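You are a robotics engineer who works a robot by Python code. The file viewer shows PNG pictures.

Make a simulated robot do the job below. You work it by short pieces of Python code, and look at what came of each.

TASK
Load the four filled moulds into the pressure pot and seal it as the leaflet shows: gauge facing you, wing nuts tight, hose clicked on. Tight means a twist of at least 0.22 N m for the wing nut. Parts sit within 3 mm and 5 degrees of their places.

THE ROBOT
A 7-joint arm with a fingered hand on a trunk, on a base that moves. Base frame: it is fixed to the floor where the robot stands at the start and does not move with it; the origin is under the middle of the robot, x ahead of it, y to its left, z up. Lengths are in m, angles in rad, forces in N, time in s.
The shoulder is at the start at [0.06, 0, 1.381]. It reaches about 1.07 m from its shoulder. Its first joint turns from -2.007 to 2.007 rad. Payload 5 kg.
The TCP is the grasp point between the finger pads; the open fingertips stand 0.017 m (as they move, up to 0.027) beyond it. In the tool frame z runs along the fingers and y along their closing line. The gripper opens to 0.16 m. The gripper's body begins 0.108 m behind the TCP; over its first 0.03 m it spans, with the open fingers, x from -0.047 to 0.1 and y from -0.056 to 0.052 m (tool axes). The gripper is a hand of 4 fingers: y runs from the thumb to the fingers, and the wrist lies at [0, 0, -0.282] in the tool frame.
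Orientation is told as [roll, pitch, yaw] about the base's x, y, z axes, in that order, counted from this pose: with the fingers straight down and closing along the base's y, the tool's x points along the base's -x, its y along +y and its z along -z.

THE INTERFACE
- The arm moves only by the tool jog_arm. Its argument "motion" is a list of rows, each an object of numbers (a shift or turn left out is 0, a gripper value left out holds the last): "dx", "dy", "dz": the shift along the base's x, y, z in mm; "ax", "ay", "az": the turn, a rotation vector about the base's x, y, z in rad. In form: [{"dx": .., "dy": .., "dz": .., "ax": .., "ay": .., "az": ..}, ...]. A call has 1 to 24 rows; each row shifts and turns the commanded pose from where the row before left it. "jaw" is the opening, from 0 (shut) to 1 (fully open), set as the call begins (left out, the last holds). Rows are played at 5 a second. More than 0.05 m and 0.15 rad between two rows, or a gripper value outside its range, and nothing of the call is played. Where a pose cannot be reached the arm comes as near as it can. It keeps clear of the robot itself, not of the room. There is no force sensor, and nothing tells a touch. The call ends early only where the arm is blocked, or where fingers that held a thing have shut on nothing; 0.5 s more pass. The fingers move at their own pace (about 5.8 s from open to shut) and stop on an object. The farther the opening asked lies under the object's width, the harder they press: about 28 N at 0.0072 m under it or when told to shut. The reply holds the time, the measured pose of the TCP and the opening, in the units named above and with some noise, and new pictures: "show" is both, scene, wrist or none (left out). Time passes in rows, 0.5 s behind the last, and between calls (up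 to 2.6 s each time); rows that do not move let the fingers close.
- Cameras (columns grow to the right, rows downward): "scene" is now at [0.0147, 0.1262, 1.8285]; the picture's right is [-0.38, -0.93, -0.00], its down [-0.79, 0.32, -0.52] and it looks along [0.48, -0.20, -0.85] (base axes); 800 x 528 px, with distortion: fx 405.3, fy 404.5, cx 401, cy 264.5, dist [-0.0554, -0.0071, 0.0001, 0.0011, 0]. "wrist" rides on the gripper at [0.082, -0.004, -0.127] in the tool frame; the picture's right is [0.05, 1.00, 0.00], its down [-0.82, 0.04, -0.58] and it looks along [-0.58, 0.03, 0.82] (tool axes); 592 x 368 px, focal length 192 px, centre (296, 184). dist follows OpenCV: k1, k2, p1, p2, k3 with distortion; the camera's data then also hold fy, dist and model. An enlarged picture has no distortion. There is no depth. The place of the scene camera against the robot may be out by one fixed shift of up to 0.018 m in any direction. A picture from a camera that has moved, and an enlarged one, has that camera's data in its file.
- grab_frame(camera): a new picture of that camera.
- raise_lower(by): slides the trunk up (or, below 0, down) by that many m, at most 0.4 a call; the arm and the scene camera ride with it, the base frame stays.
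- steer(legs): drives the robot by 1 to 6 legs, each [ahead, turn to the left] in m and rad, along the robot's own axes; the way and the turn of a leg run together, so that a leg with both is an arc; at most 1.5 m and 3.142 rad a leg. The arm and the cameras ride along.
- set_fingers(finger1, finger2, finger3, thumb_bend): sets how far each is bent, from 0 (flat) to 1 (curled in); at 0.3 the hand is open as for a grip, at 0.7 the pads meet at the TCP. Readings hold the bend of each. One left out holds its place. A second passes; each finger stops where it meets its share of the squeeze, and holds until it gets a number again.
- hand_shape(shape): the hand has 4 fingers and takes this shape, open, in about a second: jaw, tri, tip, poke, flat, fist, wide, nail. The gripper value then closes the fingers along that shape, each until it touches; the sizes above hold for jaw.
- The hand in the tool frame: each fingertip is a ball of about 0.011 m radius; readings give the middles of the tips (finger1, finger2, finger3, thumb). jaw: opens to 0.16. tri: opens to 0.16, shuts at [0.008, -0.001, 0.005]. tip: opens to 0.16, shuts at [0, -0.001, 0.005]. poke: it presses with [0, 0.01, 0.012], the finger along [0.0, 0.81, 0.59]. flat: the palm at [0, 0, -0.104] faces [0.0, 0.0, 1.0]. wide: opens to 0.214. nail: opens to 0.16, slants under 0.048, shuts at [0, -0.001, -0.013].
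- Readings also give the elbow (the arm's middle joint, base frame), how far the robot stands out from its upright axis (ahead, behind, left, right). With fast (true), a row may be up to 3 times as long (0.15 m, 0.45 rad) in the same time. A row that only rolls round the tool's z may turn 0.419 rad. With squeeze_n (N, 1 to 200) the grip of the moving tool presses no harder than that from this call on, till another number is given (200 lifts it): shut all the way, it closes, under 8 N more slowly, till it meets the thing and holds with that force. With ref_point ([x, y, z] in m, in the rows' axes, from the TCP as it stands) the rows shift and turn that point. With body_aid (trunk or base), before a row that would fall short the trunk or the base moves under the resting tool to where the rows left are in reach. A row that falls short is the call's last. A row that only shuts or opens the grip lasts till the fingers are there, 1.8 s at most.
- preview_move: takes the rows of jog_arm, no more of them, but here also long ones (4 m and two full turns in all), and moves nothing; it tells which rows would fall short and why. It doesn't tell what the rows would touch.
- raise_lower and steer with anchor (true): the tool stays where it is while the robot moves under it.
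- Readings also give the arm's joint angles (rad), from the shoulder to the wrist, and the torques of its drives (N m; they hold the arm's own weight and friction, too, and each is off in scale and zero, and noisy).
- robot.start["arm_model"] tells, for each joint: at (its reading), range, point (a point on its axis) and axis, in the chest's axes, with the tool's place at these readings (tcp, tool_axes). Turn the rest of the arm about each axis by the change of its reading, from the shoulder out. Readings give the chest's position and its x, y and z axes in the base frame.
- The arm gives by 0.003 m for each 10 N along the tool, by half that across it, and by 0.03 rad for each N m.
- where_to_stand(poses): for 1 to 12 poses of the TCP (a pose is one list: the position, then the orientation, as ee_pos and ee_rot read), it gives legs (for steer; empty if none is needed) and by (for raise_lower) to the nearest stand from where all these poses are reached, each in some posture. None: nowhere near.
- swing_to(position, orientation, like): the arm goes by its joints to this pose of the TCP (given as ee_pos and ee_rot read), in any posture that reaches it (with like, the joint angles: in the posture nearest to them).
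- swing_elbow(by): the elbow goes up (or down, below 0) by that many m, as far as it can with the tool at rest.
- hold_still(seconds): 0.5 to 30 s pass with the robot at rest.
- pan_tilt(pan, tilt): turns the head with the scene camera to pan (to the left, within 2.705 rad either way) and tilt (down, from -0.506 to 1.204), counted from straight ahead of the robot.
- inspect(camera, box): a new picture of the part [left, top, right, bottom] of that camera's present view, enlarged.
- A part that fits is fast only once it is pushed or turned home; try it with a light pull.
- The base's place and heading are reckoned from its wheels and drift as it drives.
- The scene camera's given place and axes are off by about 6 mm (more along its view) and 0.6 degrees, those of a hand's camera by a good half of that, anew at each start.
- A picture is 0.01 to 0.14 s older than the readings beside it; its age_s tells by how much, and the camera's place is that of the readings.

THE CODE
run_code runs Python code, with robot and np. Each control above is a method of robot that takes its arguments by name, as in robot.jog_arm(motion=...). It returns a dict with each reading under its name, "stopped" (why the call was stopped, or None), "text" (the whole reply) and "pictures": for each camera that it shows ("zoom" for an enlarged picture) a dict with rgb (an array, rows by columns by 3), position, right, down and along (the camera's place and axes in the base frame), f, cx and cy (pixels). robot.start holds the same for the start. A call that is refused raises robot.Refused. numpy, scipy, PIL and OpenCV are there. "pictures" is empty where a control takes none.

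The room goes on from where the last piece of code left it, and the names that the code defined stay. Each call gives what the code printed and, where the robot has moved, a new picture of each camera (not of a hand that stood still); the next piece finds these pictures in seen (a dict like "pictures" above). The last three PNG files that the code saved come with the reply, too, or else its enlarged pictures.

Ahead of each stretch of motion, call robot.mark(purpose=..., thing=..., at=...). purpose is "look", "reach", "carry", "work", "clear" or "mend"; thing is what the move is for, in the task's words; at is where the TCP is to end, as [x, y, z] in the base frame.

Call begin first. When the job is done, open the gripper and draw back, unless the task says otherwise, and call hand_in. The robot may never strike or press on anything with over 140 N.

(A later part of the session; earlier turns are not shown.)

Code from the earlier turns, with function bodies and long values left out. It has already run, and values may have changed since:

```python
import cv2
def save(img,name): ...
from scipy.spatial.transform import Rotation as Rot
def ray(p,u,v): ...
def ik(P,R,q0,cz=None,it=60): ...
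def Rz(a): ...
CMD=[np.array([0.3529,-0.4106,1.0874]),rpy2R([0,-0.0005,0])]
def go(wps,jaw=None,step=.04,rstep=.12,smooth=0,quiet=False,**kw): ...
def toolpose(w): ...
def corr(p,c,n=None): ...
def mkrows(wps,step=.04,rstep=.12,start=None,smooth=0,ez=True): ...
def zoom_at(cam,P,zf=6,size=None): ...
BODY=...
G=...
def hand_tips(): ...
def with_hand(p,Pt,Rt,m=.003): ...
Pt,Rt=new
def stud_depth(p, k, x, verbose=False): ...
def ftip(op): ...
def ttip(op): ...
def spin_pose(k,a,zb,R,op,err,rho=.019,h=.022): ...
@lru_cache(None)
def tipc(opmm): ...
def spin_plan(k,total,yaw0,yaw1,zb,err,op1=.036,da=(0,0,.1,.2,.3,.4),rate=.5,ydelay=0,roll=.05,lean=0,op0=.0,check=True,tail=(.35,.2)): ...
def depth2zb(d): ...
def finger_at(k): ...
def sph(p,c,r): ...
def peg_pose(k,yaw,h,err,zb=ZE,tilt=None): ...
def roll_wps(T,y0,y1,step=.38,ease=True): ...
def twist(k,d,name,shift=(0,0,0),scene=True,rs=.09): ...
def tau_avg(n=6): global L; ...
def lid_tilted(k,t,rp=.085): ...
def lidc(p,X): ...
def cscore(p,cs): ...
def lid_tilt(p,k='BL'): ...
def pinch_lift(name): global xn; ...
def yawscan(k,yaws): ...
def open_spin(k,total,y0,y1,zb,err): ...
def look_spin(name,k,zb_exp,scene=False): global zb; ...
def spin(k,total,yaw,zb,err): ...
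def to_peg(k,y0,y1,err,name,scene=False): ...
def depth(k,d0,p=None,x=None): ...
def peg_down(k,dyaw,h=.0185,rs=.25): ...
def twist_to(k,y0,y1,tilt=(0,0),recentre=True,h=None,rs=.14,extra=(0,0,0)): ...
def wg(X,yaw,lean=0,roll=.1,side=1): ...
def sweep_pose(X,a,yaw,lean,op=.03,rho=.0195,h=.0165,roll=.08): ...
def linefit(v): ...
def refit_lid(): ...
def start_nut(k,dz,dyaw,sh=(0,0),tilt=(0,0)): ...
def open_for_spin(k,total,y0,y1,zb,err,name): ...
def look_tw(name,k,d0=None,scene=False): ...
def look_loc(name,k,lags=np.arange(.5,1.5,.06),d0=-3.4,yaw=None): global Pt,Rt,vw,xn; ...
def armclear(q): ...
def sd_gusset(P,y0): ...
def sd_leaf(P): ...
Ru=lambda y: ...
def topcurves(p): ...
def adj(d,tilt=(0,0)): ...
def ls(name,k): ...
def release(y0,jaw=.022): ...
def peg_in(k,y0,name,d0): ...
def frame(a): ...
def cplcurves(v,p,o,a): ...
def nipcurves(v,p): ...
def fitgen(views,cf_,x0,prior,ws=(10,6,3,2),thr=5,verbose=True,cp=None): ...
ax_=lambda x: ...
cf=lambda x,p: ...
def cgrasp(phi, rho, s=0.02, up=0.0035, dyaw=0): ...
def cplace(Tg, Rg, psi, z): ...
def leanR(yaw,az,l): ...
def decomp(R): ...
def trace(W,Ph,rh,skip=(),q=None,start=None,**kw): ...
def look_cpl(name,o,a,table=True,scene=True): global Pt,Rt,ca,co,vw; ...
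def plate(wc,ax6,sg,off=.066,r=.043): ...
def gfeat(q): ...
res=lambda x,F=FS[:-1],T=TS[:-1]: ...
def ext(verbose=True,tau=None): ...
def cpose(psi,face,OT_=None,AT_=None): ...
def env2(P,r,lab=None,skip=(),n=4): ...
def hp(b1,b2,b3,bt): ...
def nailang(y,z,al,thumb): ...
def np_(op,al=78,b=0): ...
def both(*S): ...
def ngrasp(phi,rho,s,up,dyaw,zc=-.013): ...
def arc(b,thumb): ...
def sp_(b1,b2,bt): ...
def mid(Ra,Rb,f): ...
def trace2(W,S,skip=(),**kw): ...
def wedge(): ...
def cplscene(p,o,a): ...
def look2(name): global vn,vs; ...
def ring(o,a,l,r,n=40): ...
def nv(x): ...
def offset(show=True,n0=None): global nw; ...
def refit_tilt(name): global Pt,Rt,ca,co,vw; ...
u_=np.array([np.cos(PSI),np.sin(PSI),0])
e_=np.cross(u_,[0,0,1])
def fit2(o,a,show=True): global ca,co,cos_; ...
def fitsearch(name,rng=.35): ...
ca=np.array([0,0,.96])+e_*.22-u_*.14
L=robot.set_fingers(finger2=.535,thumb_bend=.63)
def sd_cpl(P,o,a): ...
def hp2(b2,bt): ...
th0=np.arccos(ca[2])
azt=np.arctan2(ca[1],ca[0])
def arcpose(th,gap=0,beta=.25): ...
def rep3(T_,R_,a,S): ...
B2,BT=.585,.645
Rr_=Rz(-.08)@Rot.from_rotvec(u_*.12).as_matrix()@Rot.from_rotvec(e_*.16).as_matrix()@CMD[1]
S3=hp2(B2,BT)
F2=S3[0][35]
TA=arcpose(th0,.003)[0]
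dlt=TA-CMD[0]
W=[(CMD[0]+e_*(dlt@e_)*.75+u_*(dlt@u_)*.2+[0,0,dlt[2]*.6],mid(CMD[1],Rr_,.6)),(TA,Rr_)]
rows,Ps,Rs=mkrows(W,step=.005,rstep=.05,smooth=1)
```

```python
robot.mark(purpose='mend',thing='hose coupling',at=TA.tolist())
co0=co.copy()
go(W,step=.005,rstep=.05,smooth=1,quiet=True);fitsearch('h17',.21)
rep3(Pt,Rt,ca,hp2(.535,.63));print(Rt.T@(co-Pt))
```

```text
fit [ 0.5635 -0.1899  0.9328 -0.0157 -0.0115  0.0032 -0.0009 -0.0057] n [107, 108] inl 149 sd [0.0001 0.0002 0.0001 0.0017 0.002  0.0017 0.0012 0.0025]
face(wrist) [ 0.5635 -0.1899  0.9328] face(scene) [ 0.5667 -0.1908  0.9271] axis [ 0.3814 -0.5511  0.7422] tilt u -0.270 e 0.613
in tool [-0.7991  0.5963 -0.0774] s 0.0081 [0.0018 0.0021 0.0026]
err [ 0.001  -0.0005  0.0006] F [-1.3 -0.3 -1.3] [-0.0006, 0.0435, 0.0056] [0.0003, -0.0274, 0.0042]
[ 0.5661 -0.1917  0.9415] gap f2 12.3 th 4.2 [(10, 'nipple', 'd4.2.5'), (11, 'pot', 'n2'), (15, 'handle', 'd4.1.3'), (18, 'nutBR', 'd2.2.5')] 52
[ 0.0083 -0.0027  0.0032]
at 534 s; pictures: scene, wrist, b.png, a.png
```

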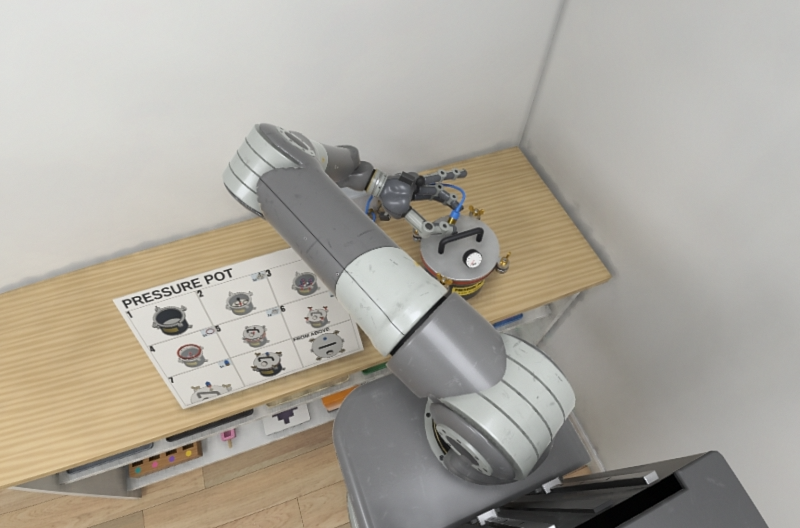

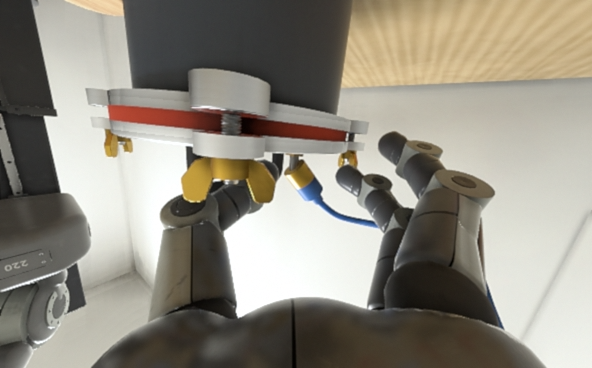

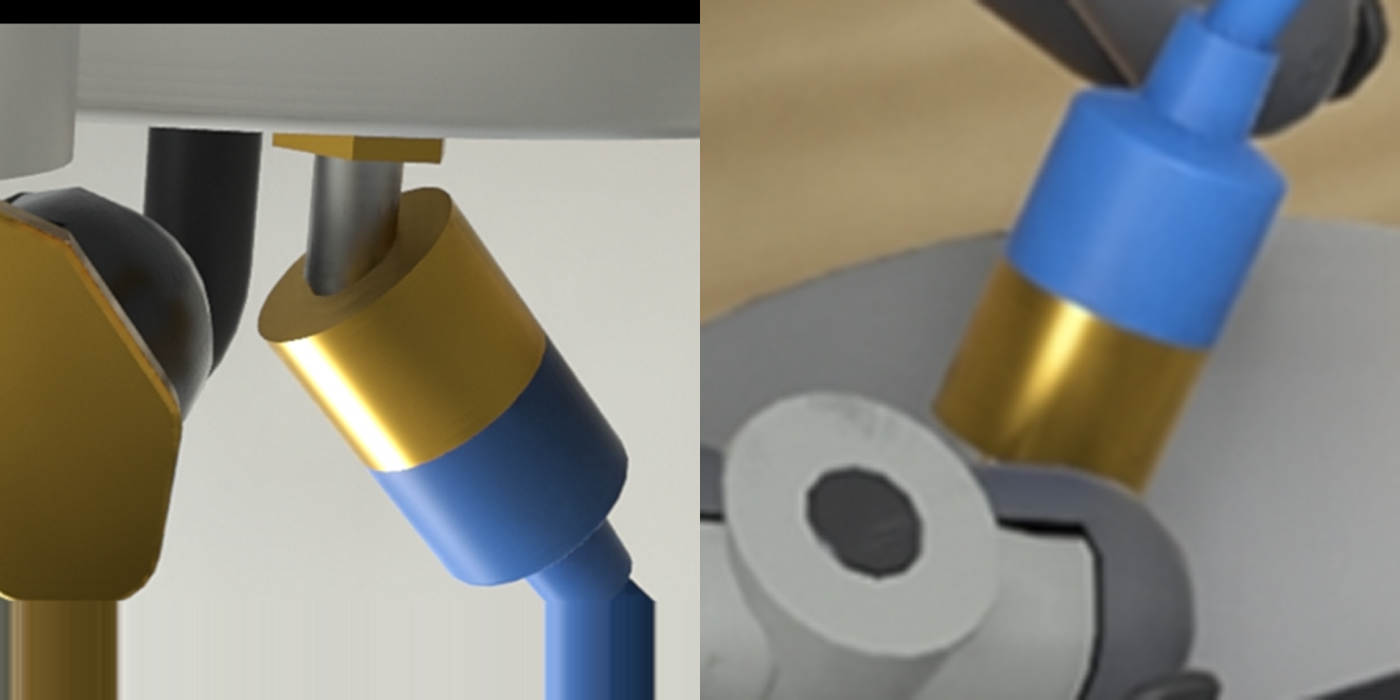

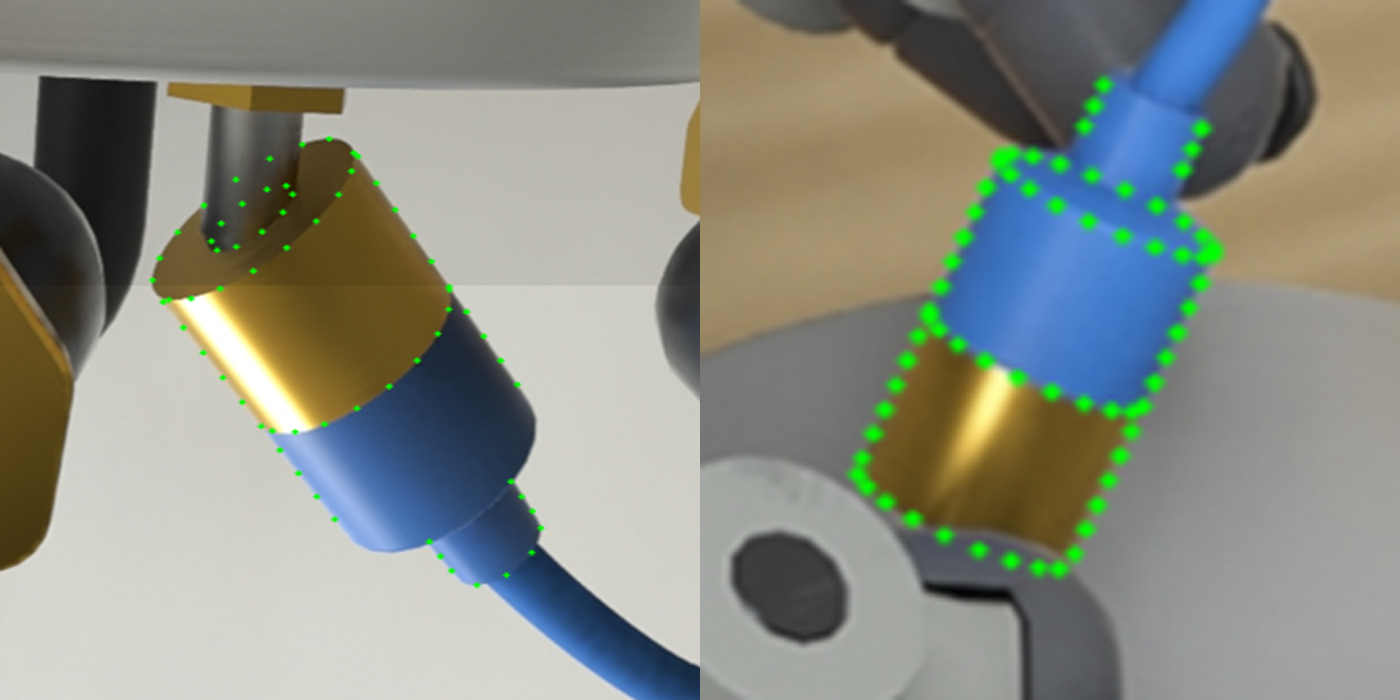

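```python
L=robot.set_fingers(finger2=.59,thumb_bend=.638);print(L['fingertips'])
B2,BT=.59,.638;S3=hp2(B2,BT);F2=S3[0][35];th0=np.arccos(ca[2]);azt=np.arctan2(ca[1],ca[0]);co0=co.copy()
W=[(arcpose(th)[0],Rr_) for th in(th0,.55,.38)]
robot.mark(purpose='mend',thing='hose coupling',at=arcpose(0)[0].tolist())
go(W,step=.003,quiet=True);ca=arcpose(.38)[1];fitsearch('h18',.28)
rep3(Pt,Rt,ca,S3);print(Rt.T@(co-Pt))
```

```text
[[0.0301, 0.0723, 0.0068], [0.0006, 0.0332, 0.006], [-0.0305, 0.1234, -0.013], [0.0003, -0.0274, 0.0042]]

fit [ 0.5638 -0.1894  0.9326  0.0287 -0.0327  0.0018 -0.0005 -0.0039] n [100, 108] inl 161 sd [0.0001 0.0002 0.     0.0018 0.0017 0.0015 0.001  0.0021]
face(wrist) [ 0.5638 -0.1894  0.9326] face(scene) [ 0.5656 -0.1899  0.9287] axis [ 0.2065 -0.3356  0.9191] tilt u -0.178 e 0.352
in tool [-0.9271  0.3206 -0.1941] s 0.0133 [0.003  0.0092 0.0057]
err [ 0.0012  0.     -0.0005] F [ 0.8 -0.4  1.4] [-0.0002, 0.0319, 0.0068] [0.0003, -0.0274, 0.0042]
[ 0.562  -0.185   0.9501] gap f2 0.6 th 11.6 [(11, 'handle', 'd4.1.5'), (15, 'pot', 'd1.2.5'), (18, 'nipple', 'd2.2.5'), (27, 'nutBL', 'd4.0.4')] 54
[0.0154 0.005  0.0083]
at 537 s; pictures: scene, wrist, b.png, a.png
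```

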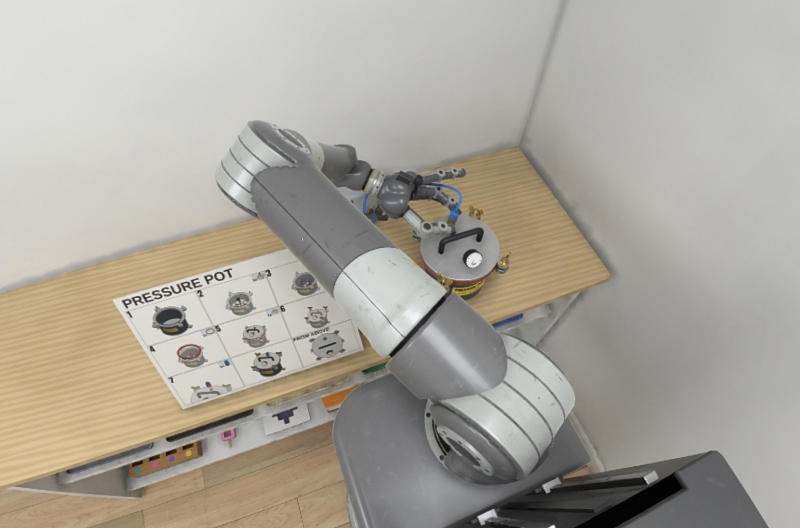

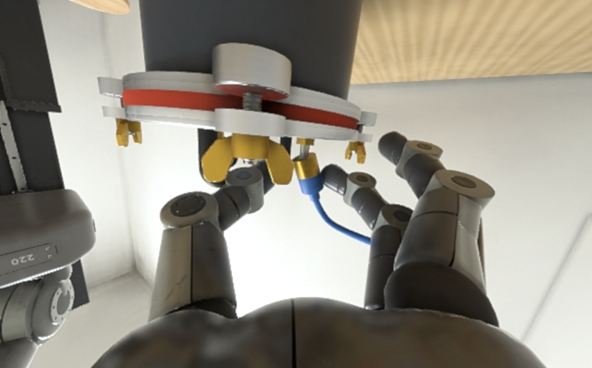

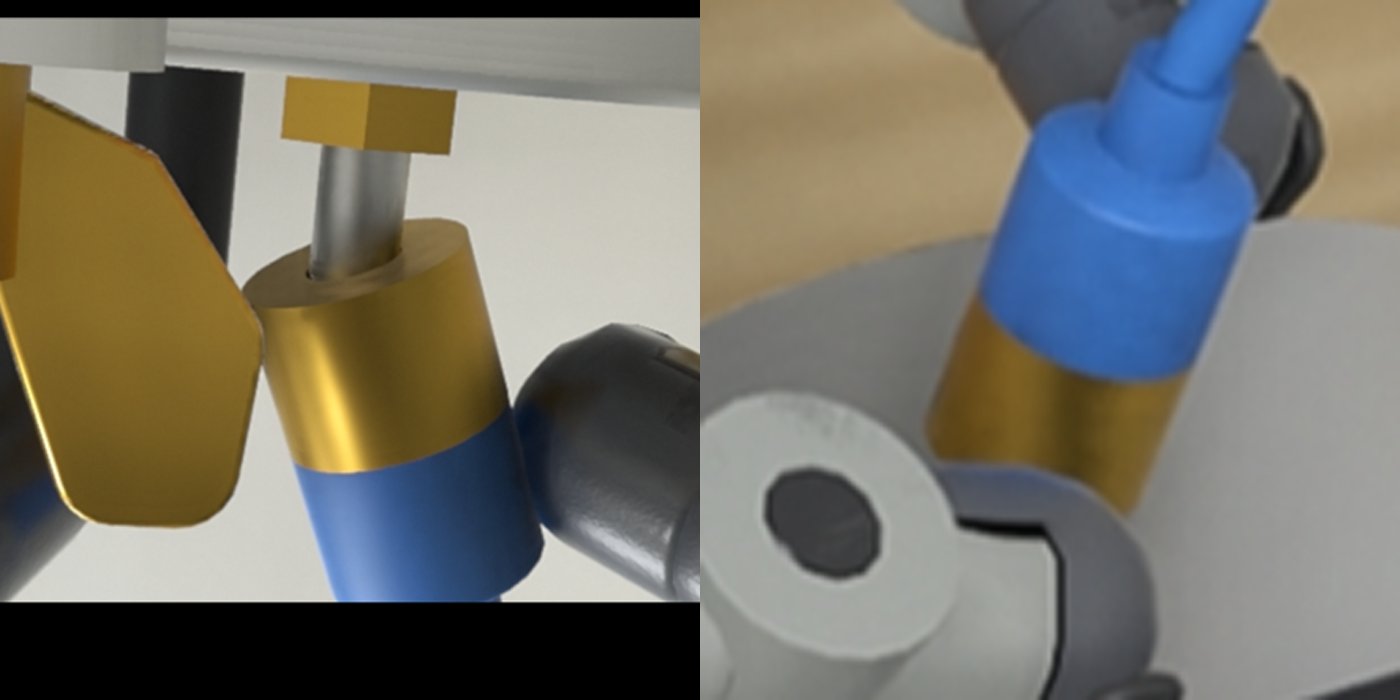

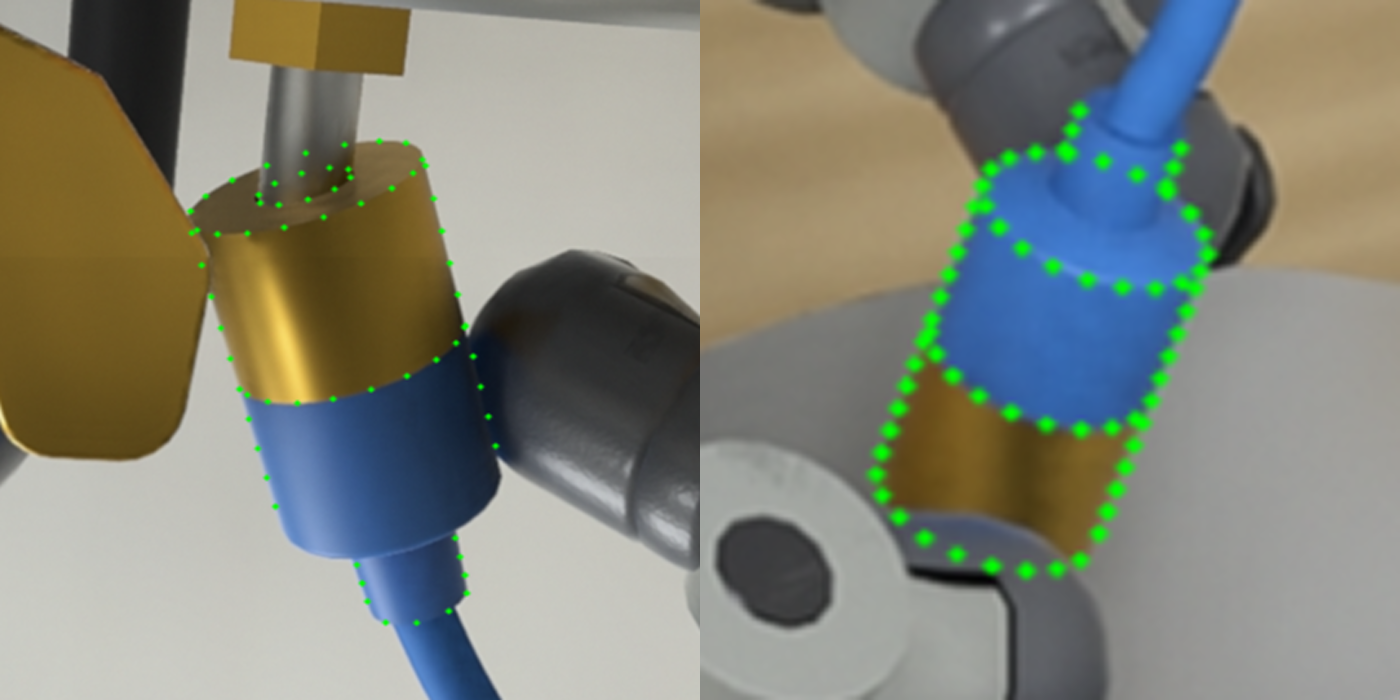

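```python
D_=np.r_[-ca[:2]*.0205,.0036];print(D_,arcpose(0)[0]-arcpose(.405)[0])
go([(CMD[0]+D_*[.55,.55,.7],None),(CMD[0]+D_,None)],step=.0025,quiet=True);ca=np.array([0,0,1.]);fitsearch('h19',.21)
rep3(Pt,Rt,ca,S3);print(Rt.T@(co-Pt))
```

```text
[-0.0042  0.0069  0.0036] [-0.0043  0.0062  0.0055]

fit [ 0.5624 -0.1915  0.9335 -0.0433 -0.0558  0.0049  0.0007 -0.0071] n [18, 94] inl 99 sd [0.0002 0.0003 0.0001 0.0035 0.0054 0.0017 0.0011 0.0025]
face(wrist) [ 0.5624 -0.1915  0.9335] face(scene) [ 0.5673 -0.1907  0.9264] axis [0.3414 0.0247 0.9396] tilt u 0.200 e 0.278
in tool [-0.8137  0.2046 -0.5441] s 0.0143 [0.0042 0.0153 0.0045]
err [ 0.0005 -0.0017 -0.0009] F [ 1.3 -0.6  2.3] [0.0001, 0.0297, 0.0072] [0.0003, -0.0274, 0.0042]
[ 0.557  -0.1798  0.9532] gap f2 -3.8 th 18.3 [(6, 'handle', 'd4.1.5'), (9, 'pot', 'd1.2.5'), (14, 'nipple', 'd2.2.5'), (27, 'nutBR', 'd1.2.5')] 53
[0.0158 0.0124 0.0123]
at 543 s; pictures: scene, wrist, b.png, a.png
```

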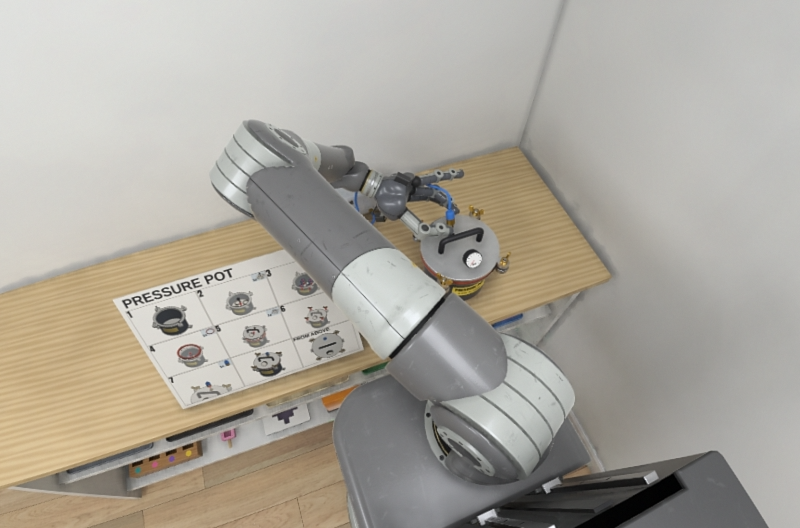

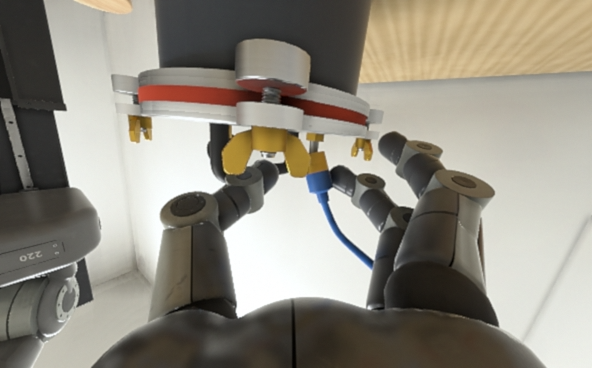

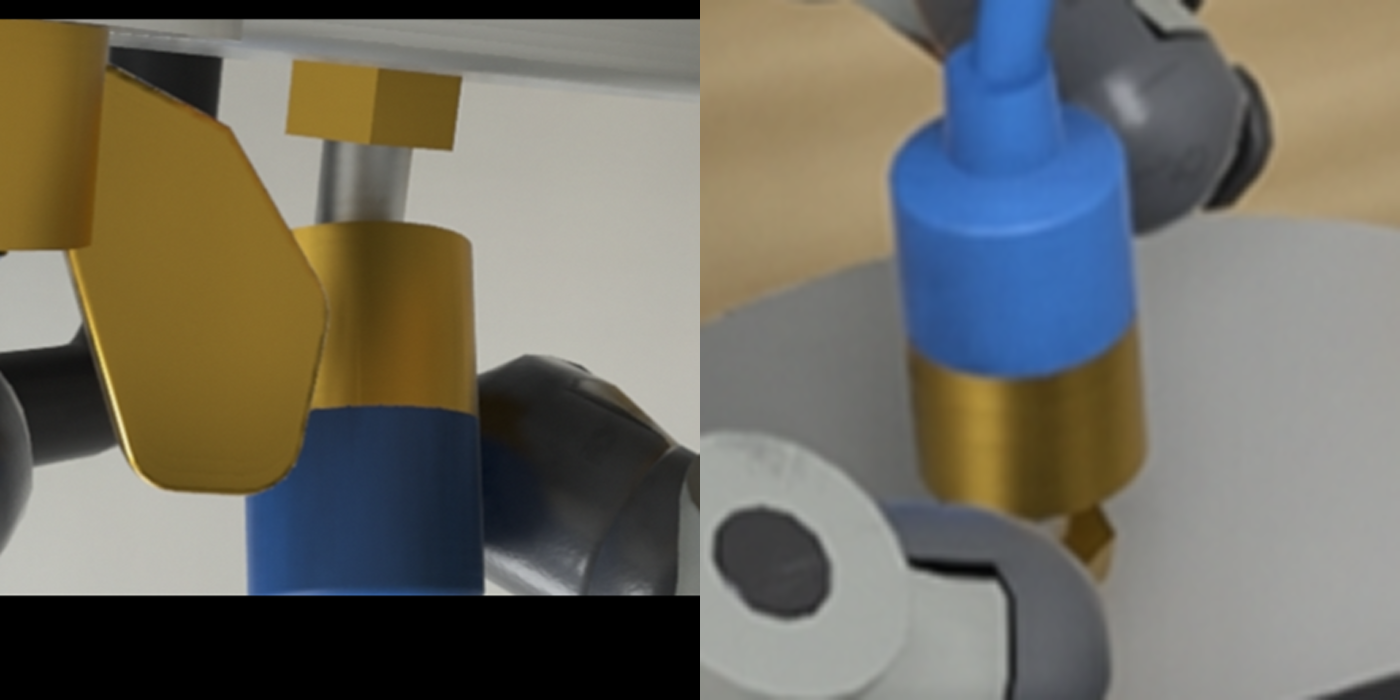

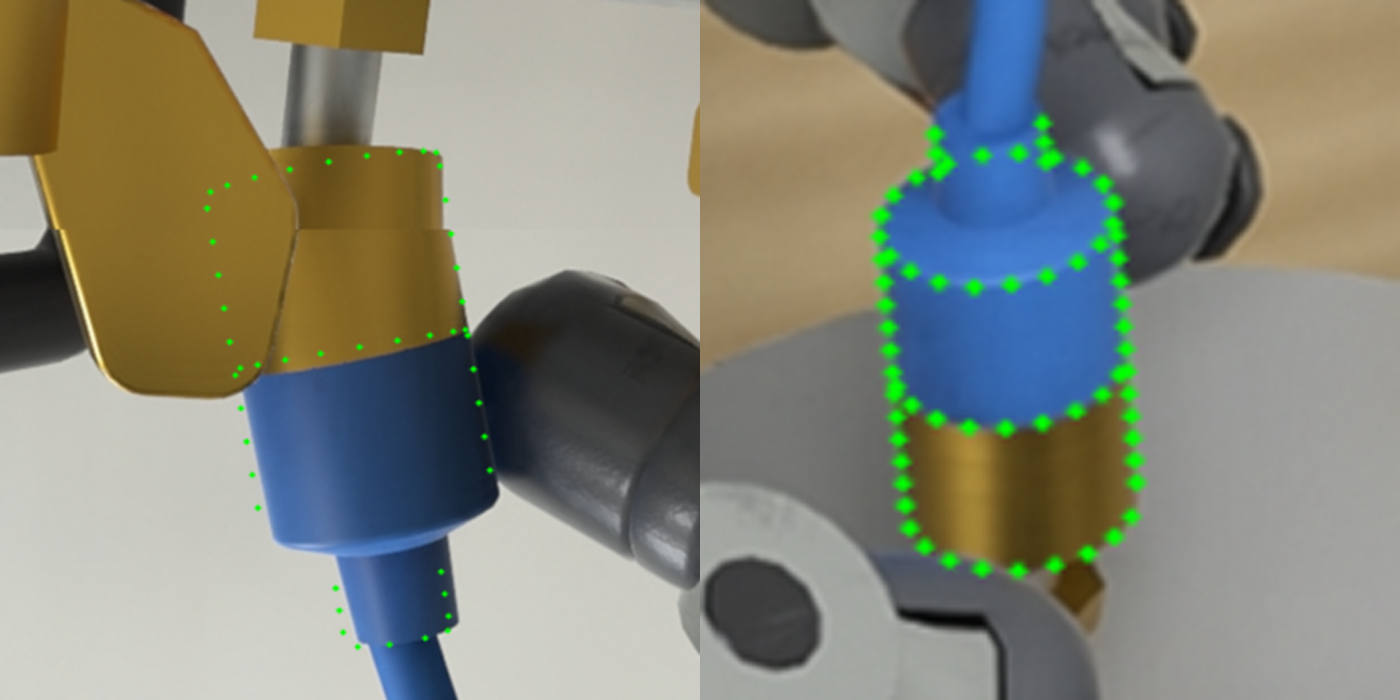

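```python
fitsearch('h20',.28);rep3(Pt,Rt,ca,S3);print(Rt.T@(co-Pt))
v2=zoom_at('scene',[.62,-.16,.95],6,(133,88));save(v2['rgb'],'c.png')
```

```text
fit [ 0.561  -0.1909  0.9334  0.0332 -0.0146  0.0002 -0.0046  0.0016] n [27, 33] inl 34 sd [0.0002 0.0004 0.0001 0.0086 0.0055 0.0017 0.0013 0.0026]
face(wrist) [ 0.561  -0.1909  0.9334] face(scene) [ 0.5613 -0.1955  0.935 ] axis [0.5822 0.1617 0.7968] tilt u 0.443 e 0.411
in tool [-0.5965  0.3211 -0.7356] s 0.0115 [0.0082 0.0143 0.0046]
err [ 0.0011 -0.0013 -0.0016] F [ 1.3 -0.6  2.3] [0.0001, 0.0297, 0.0072] [0.0003, -0.0274, 0.0042]
[ 0.5577 -0.1795  0.9525] gap f2 -3.1 th 17.6 [(7, 'handle', 'd4.1.5'), (10, 'pot', 'd1.2.5'), (14, 'nipple', 'd2.2.5'), (28, 'nutBR', 'd1.2.5')] 53
[0.015  0.0106 0.0131]
at 548 s; pictures: b.png, a.png, c.png
```

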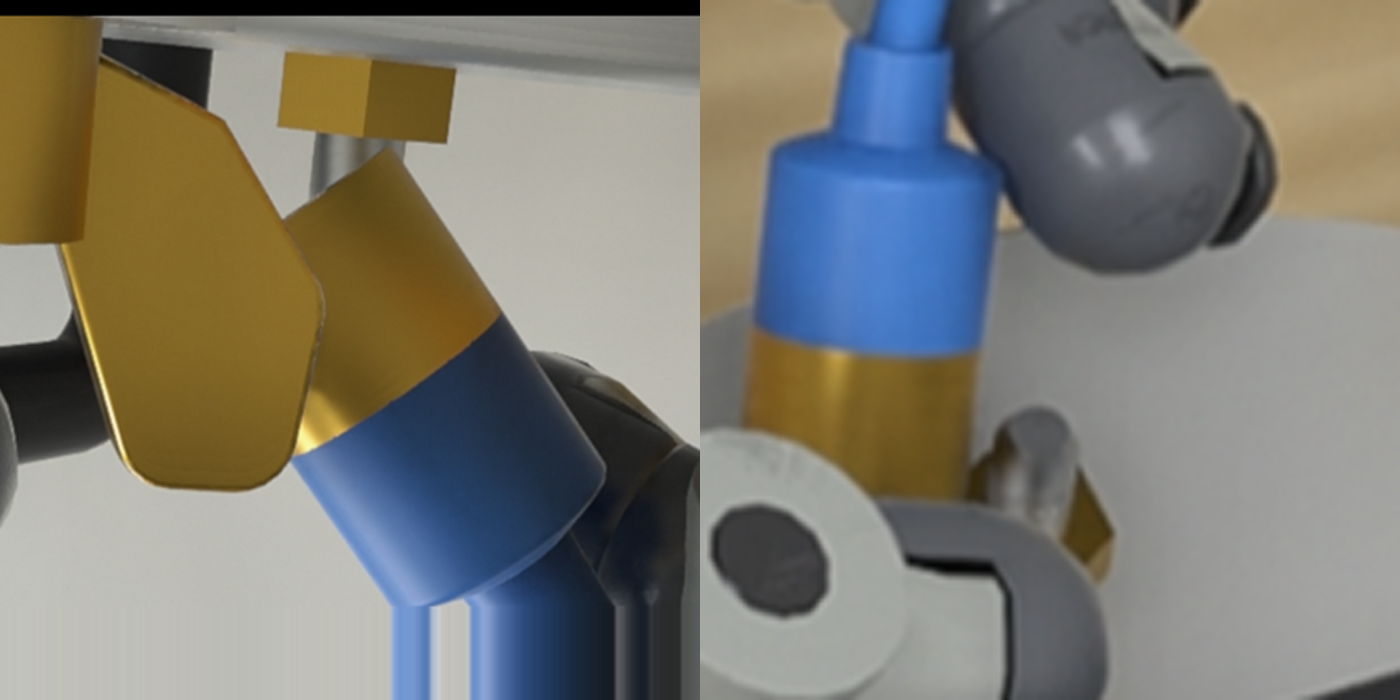

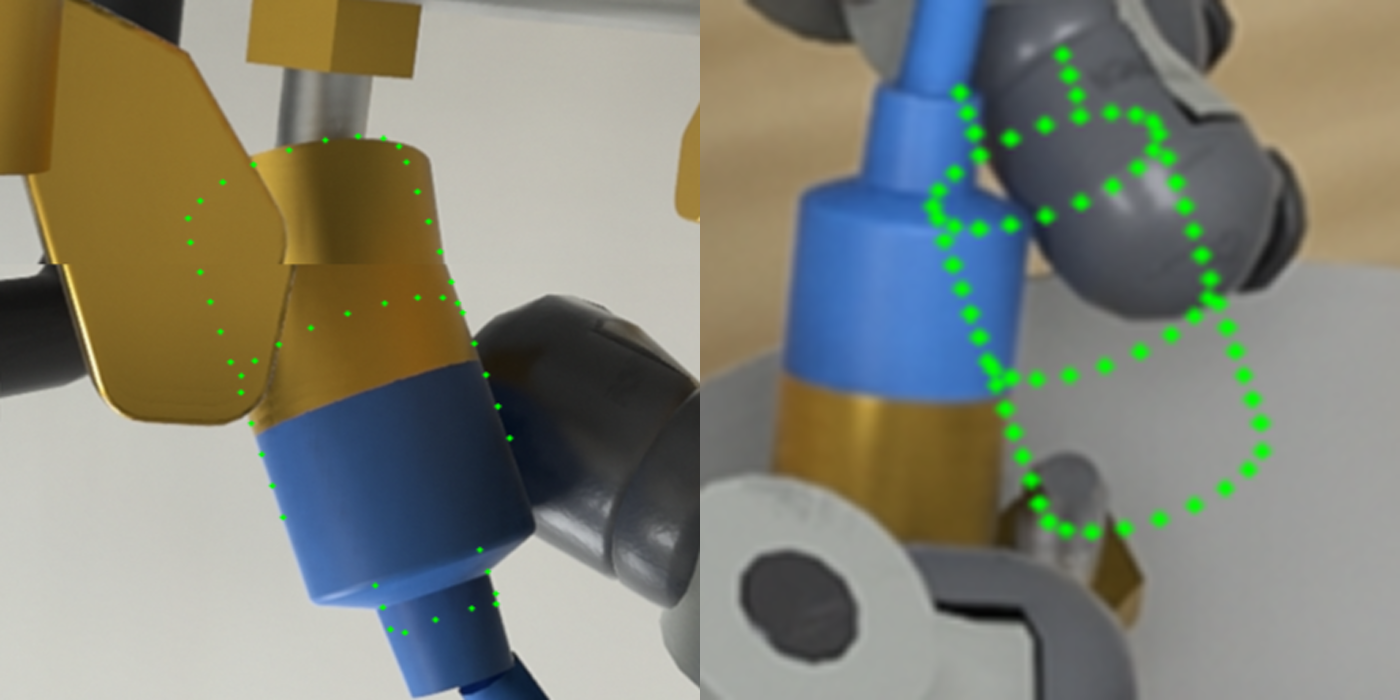

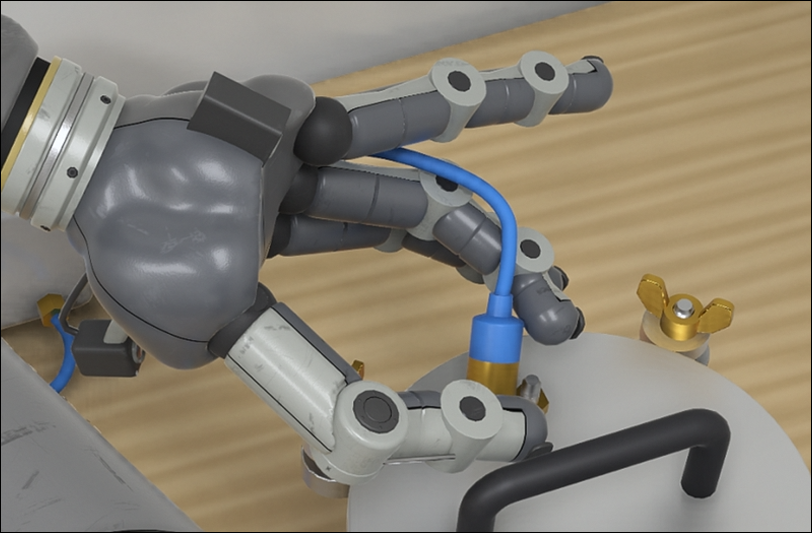

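```python
w=robot.grab_frame(camera='wrist')['pictures']['wrist'];Pt,Rt=toolpose(w)
v2=zoom_at('scene',[.62,-.16,.95],6,(133,88));save(v2['rgb'],'c.png');save(cv2.resize(w['rgb'],None,fx=2,fy=2,interpolation=cv2.INTER_CUBIC),'b.png')
```

```text
at 548 s; pictures: c.png, b.png
```

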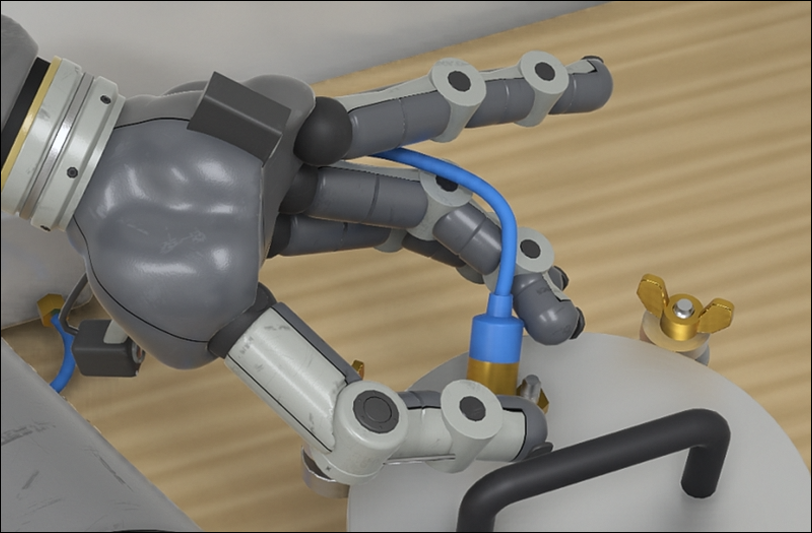

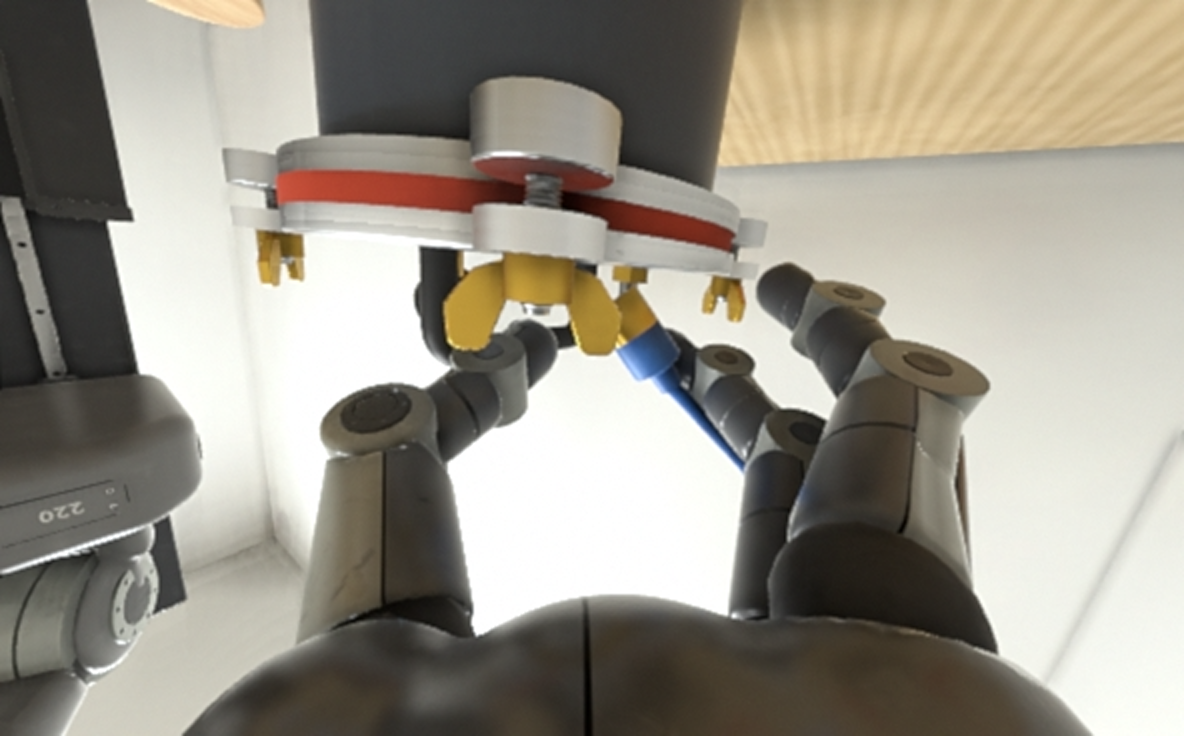

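```python
vw=with_hand(zoom_at('wrist',[.578,-.182,.946],6,(98,100)),Pt,Rt,-.01);vs=with_hand(zoom_at('scene',[.578,-.182,.945],6,(133,88)),Pt,Rt,.0005)
wc=corr(dict(w,cam='wrist'),G['cw'])
def tri2(*obs):
    A=np.zeros((3,3));b=np.zeros(3)
    for p,u,v in obs: o,d=ray(p,u,v);d=d/np.linalg.norm(d);M=np.eye(3)-np.outer(d,d);A+=M;b+=M@o
    return np.linalg.solve(A,b)
p15=tri2((wc,637/2,335/2),(v2,495,358));p40=tri2((wc,670/2,386/2),(v2,501,295));print(p15,p40,np.linalg.norm(p40-p15))
a=(p40-p15)/np.linalg.norm(p40-p15);fit2(p15-a*.015,a)
ot=Rt.T@(co-Pt);at=Rt.T@ca
for s_ in(0,.015,.022,.03,.04):print(s_,ot+at*s_)
print(hand_tips()[0][[18,23,29,35]].round(3))
```

```text
[ 0.5756 -0.1777  0.9402] [ 0.5894 -0.1848  0.9586] 0.02402363374663234
fit [ 0.5665 -0.1731  0.9287 -0.0192 -0.0126  0.0013 -0.0003 -0.0014] n [70, 94] inl 101 sd [0.0001 0.0003 0.0001 0.0036 0.0029 0.0016 0.001  0.0024]
face(wrist) [ 0.5665 -0.1731  0.9287] face(scene) [ 0.5678 -0.1734  0.9274] axis [ 0.5822 -0.3112  0.7512] tilt u 0.040 e 0.659
in tool [-0.6994  0.6098 -0.3729] s 0.0122 [ 0.0169  0.0132 -0.0051]
0 [ 0.0254  0.0058 -0.0005]
0.015 [ 0.015   0.0149 -0.0061]
0.022 [ 0.0101  0.0192 -0.0087]
0.03 [ 0.0045  0.0241 -0.0117]
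0.04 [-0.0025  0.0302 -0.0154]
[[ 0.     0.037 -0.106]
 [ 0.     0.059 -0.051]
 [ 0.     0.047 -0.012]
 [ 0.     0.03   0.007]]
at 548 s; pictures: a.png
```

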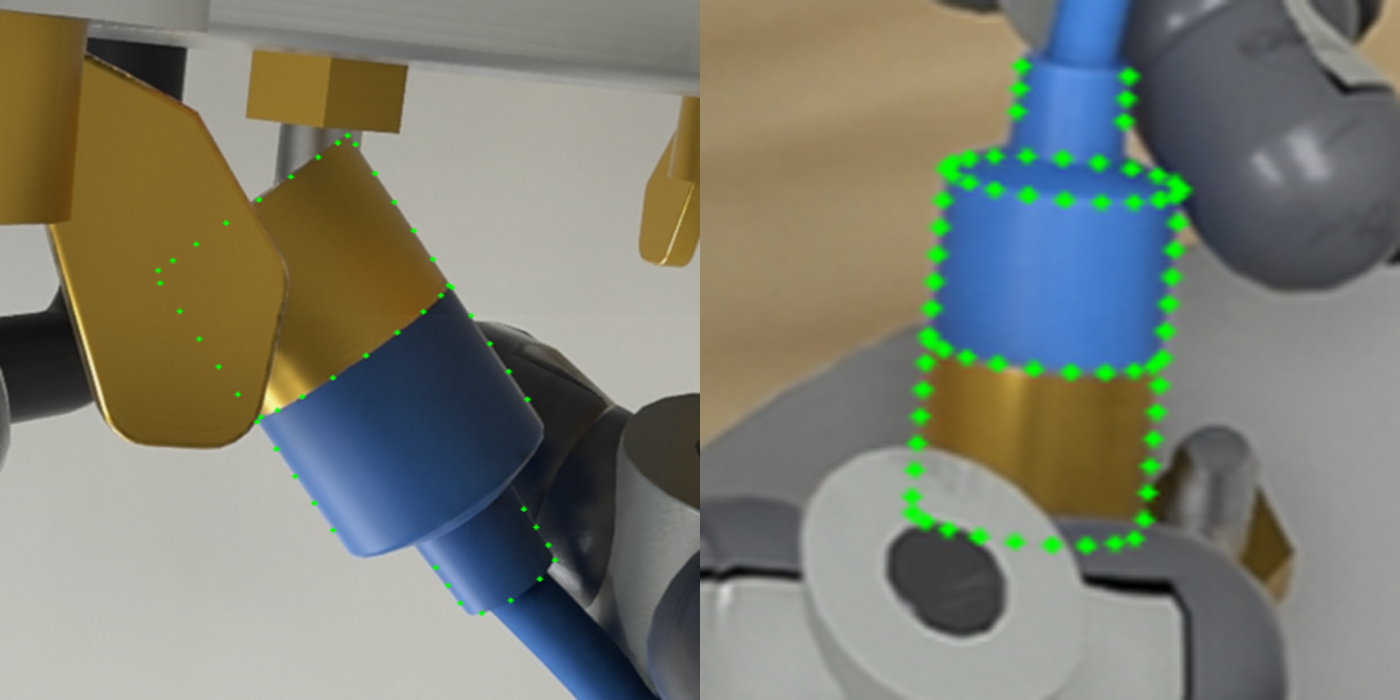

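```python
def handR(psi,el,roll=0):
    u=np.array([np.cos(psi),np.sin(psi),0]);return Rot.from_rotvec(u*roll).as_matrix()@leanR(psi-np.pi,psi,np.pi/2-el)
print(Rot.from_matrix(handR(.94,.36,.05)@CMD[1].T).as_rotvec())
Pc,rc,lc=hand_tips();ot=Rt.T@(co-Pt);at=Rt.T@ca
S4=(np.vstack([Pc,BODY[:,:3],[ot+at*s for s in(.002,.015,.028)]]),np.r_[rc,BODY[:,3],[.0105]*3],lc+['b%d'%i for i in range(len(BODY))]+['cpl']*3)
W=[(CMD[0]+[.012,.001,.028],CMD[1]),
   (np.array([.635,-.215,.985]),handR(1.15,.40,0)),
   (np.array([.70,-.28,.945]),handR(1.35,.48,-.05)),
   (np.array([.715,-.315,.875]),handR(1.42,.6,-.1)),
   (np.array([.715,-.32,.822]),handR(1.42,.75,-.12))]
trace2(W,S4,step=.025,rstep=.2,smooth=1)
```

```text
[-0.0006 -0.0043  0.0248]
0 [ 0.557 -0.178  0.954] [(1, 'nipple', 'cpl'), (4, 'handle', 'd4.2.5')] 54 [-0.49  1.31 -0.65  1.45 -0.72  1.63  0.26] 
1 [ 0.563 -0.178  0.968] [(9, 'nipple', 'cpl'), (11, 'handle', 'd4.2.5')] 65 [-0.49  1.3  -0.66  1.44 -0.73  1.66  0.23] 
2 [ 0.571 -0.18   0.979] [(20, 'nipple', 'cpl'), (24, 'handle', 'd4.2.5')] 75 [-0.48  1.29 -0.67  1.42 -0.75  1.68  0.2 ] 
3 [ 0.585 -0.187  0.983] [(30, 'nipple', 'cpl'), (35, 'pot', 'cpl')] 79 [-0.49  1.28 -0.68  1.43 -0.76  1.62  0.22] 
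4 [ 0.602 -0.196  0.984] [(38, 'nipple', 'd4.2.5'), (38, 'pot', 'cpl')] 83 [-0.49  1.27 -0.68  1.42 -0.77  1.56  0.24] 
5 [ 0.618 -0.206  0.984] [(44, 'nipple', 'd4.2.5'), (45, 'pot', 'cpl')] 86 [-0.49  1.27 -0.69  1.42 -0.77  1.5   0.25] 
6 [ 0.634 -0.216  0.983] [(51, 'nutBR', 'd4.2.5'), (53, 'nipple', 'd4.2.3')] 87 [-0.48  1.27 -0.69  1.42 -0.78  1.42  0.28] 
7 [ 0.648 -0.228  0.977] [(43, 'nutBR', 'd4.2.5'), (52, 'pot', 'd4.2.5')] 90 [-0.46  1.28 -0.69  1.41 -0.78  1.36  0.29] 
8 [ 0.661 -0.241  0.969] [(39, 'nutBR', 'd4.2.5'), (54, 'pot', 'd4.2.3')] 90 [-0.44  1.28 -0.68  1.4  -0.78  1.3   0.31] 
9 [ 0.674 -0.254  0.961] [(43, 'nutBR', 'd4.2.4'), (55, 'pot', 'd4.1.3')] 91 [-0.42  1.29 -0.68  1.39 -0.78  1.23  0.33] 
10 [ 0.687 -0.267  0.953] [(48, 'nutBR', 'd4.1.4'), (55, 'wallB', 'b20')] 93 [-0.4   1.3  -0.68  1.37 -0.78  1.17  0.35] 
11 [ 0.698 -0.279  0.943] [(47, 'wallB', 'd3.2.5'), (49, 'nutBR', 'd4.1.2')] 92 [-0.38  1.32 -0.68  1.37 -0.78  1.1   0.38] 
12 [ 0.704 -0.289  0.928] [(41, 'wallB', 'd3.2.5'), (46, 'nutBR', 'd4.0.5')] 92 [-0.35  1.33 -0.67  1.36 -0.77  1.04  0.4 ] 
13 [ 0.708 -0.298  0.91 ] [(37, 'wallB', 'd3.2.5'), (44, 'nutBR', 'd4.0.5')] 90 [-0.32  1.34 -0.65  1.36 -0.76  0.97  0.43] 
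14 [ 0.711 -0.306  0.892] [(33, 'wallB', 'd3.2.5'), (46, 'nutBR', 'd4.0.5')] 89 [-0.3   1.36 -0.64  1.35 -0.75  0.91  0.46] 
15 [ 0.714 -0.313  0.875] [(31, 'wallB', 'd3.2.5'), (48, 'earBR', 'd4.0.5')] 88 [-0.28  1.37 -0.63  1.35 -0.75  0.85  0.49] 
16 [ 0.715 -0.317  0.857] [(30, 'wallB', 'd3.2.5'), (46, 'table', 'd1.2.5')] 92 [-0.24  1.38 -0.61  1.34 -0.73  0.8   0.5 ] 
17 [ 0.715 -0.318  0.842] [(30, 'wallB', 'd3.2.5'), (31, 'table', 'd1.2.5')] 96 [-0.21  1.37 -0.58  1.34 -0.71  0.74  0.51] 
18 [ 0.715 -0.319  0.831] [(21, 'table', 'd1.2.5'), (31, 'wallB', 'd3.2.5')] 98 [-0.19  1.38 -0.57  1.34 -0.7   0.72  0.51] 
19 [ 0.715 -0.32   0.825] [(16, 'table', 'd1.2.5'), (31, 'wallB', 'd3.2.5')] 99 [-0.18  1.38 -0.56  1.34 -0.7   0.7   0.51] 
20 [ 0.715 -0.32   0.822] [(13, 'table', 'd1.2.5'), (31, 'wallB', 'd3.2.5')] 99 [-0.18  1.38 -0.55  1.33 -0.7   0.69  0.51]
at 548 s; pictures: none, as the robot has not moved
```

```python
robot.mark(purpose='mend',thing='hose coupling',at=W[-1][0].tolist())
go([(W[0][0]+[0,.002,0],W[0][1],.01)]+W[1:4],step=.016,rstep=.08,smooth=1);ext()
v2=zoom_at('scene',[.72,-.25,.86],4);save(v2['rgb'],'c.png')
```

```text
t 553.3 stop None pos [0.7145, -0.3153, 0.8754] rot [0.178, -0.959, -1.869] w 0.0894 | cmd [ 0.715 -0.315  0.875] [ 0.1759 -0.9635 -1.8665]
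  q [-0.274, 1.374, -0.637, 1.351, -0.74, 0.836, 0.496] tau [-0.34, -30.84, -11.64, -3.38, -0.9, 0.24, 0.38] elbow [0.5007, 0.0831, 1.3065] chest 1.26
  tips [[0.0301, 0.0723, 0.0068], [-0.0003, 0.0314, 0.0068], [-0.0305, 0.1234, -0.013], [0.0003, -0.0274, 0.0042]] [0.39, 0.59, 0.02, 0.63]
force on tool [-0.9 -0.   0.2] dtau [-0.12 -0.96  0.25 -0.02 -0.02 -0.29  0.14] resid [ 0.18 -0.72  0.19  0.47  0.04 -0.08  0.14]
at 555 s; pictures: scene, wrist, c.png
```

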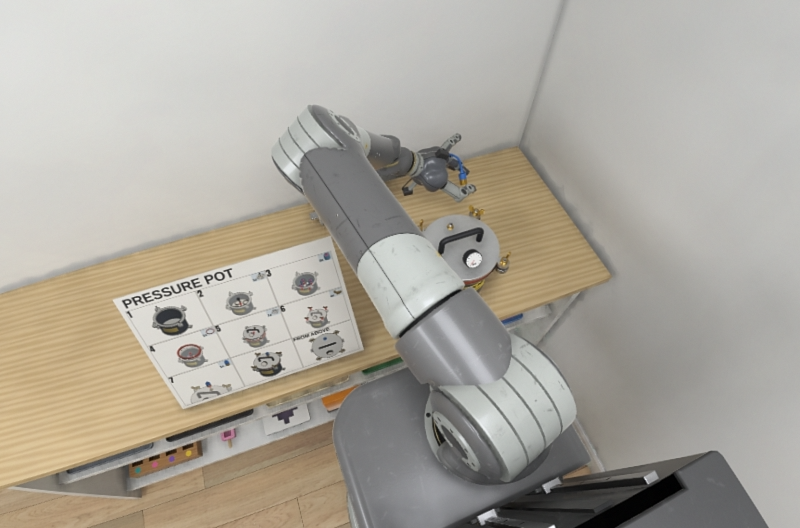

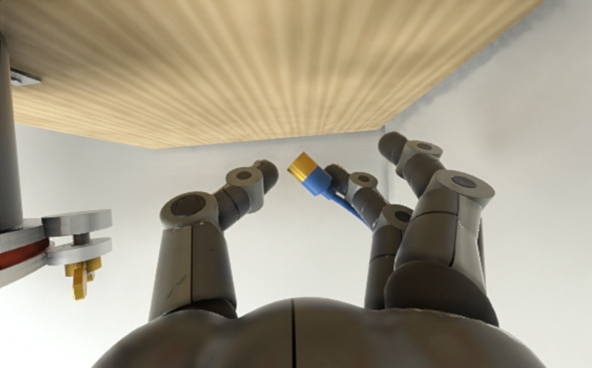

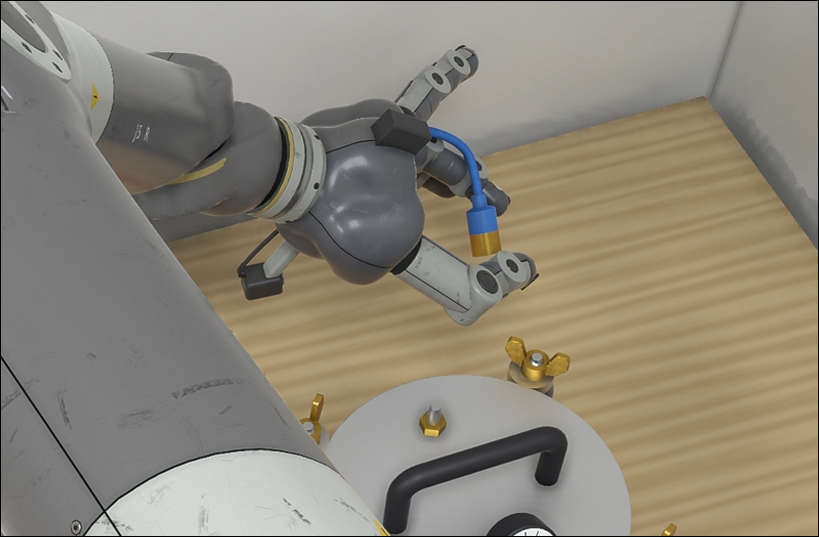

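```python
y0=decomp(CMD[1])[0];print(y0)
W=[(np.array([.715,-.32,.83]),handR(1.42,.8,-.1)),(np.array([.713,-.322,.812]),leanR(y0+.15,1.5,.45)),(np.array([.712,-.322,.82]),leanR(y0+.5,1.5,.15))]
trace2(W,S4,step=.025,rstep=.2,smooth=1)
```

```text
-1.774373549234193
0 [ 0.715 -0.315  0.875] [(30, 'wallB', 'd3.2.5'), (49, 'earBR', 'd4.0.5')] 89 [-0.27  1.38 -0.64  1.34 -0.74  0.84  0.49] 
1 [ 0.715 -0.318  0.852] [(30, 'wallB', 'd3.2.5'), (41, 'table', 'd1.2.5')] 103 [-0.21  1.35 -0.58  1.35 -0.71  0.76  0.47] 
2 [ 0.715 -0.32   0.833] [(24, 'table', 'd1.2.5'), (30, 'wallB', 'd3.2.5')] 121 [-0.14  1.32 -0.52  1.36 -0.68  0.69  0.44] 
3 [ 0.714 -0.321  0.821] [(10, 'table', 'd1.2.5'), (28, 'wallB', 'd3.2.5')] 164 [ 0.01  1.25 -0.38  1.36 -0.65  0.64  0.25] 
4 [ 0.713 -0.322  0.815] [(4, 'table', 'd1.2.5'), (26, 'wallB', 'd3.2.5')] 210 [ 0.18  1.21 -0.22  1.33 -0.62  0.67  0.01] 
5 [ 0.713 -0.322  0.815] [(4, 'table', 'd1.2.5'), (24, 'wallB', 'd3.2.5')] 239 [ 0.29  1.18 -0.11  1.33 -0.62  0.67 -0.2 ] 
6 [ 0.712 -0.322  0.817] [(8, 'table', 'd1.2.5'), (23, 'wallB', 'd3.2.5')] 268 [ 0.41  1.17  0.01  1.31 -0.62  0.71 -0.42] 
7 [ 0.712 -0.322  0.819] [(11, 'table', 'd1.2.5'), (23, 'wallB', 'd3.2.5')] 283 [ 0.47  1.17  0.07  1.28 -0.61  0.76 -0.55] 
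8 [ 0.712 -0.322  0.82 ] [(13, 'table', 'd1.2.5'), (24, 'wallB', 'd3.2.5')] 292 [ 0.5   1.18  0.11  1.27 -0.61  0.79 -0.63] 
9 [ 0.712 -0.322  0.82 ] [(14, 'table', 'd1.2.5'), (24, 'wallB', 'd3.2.5')] 295 [ 0.51  1.18  0.12  1.26 -0.61  0.8  -0.66]
at 555 s; pictures: none, as the robot has not moved
```

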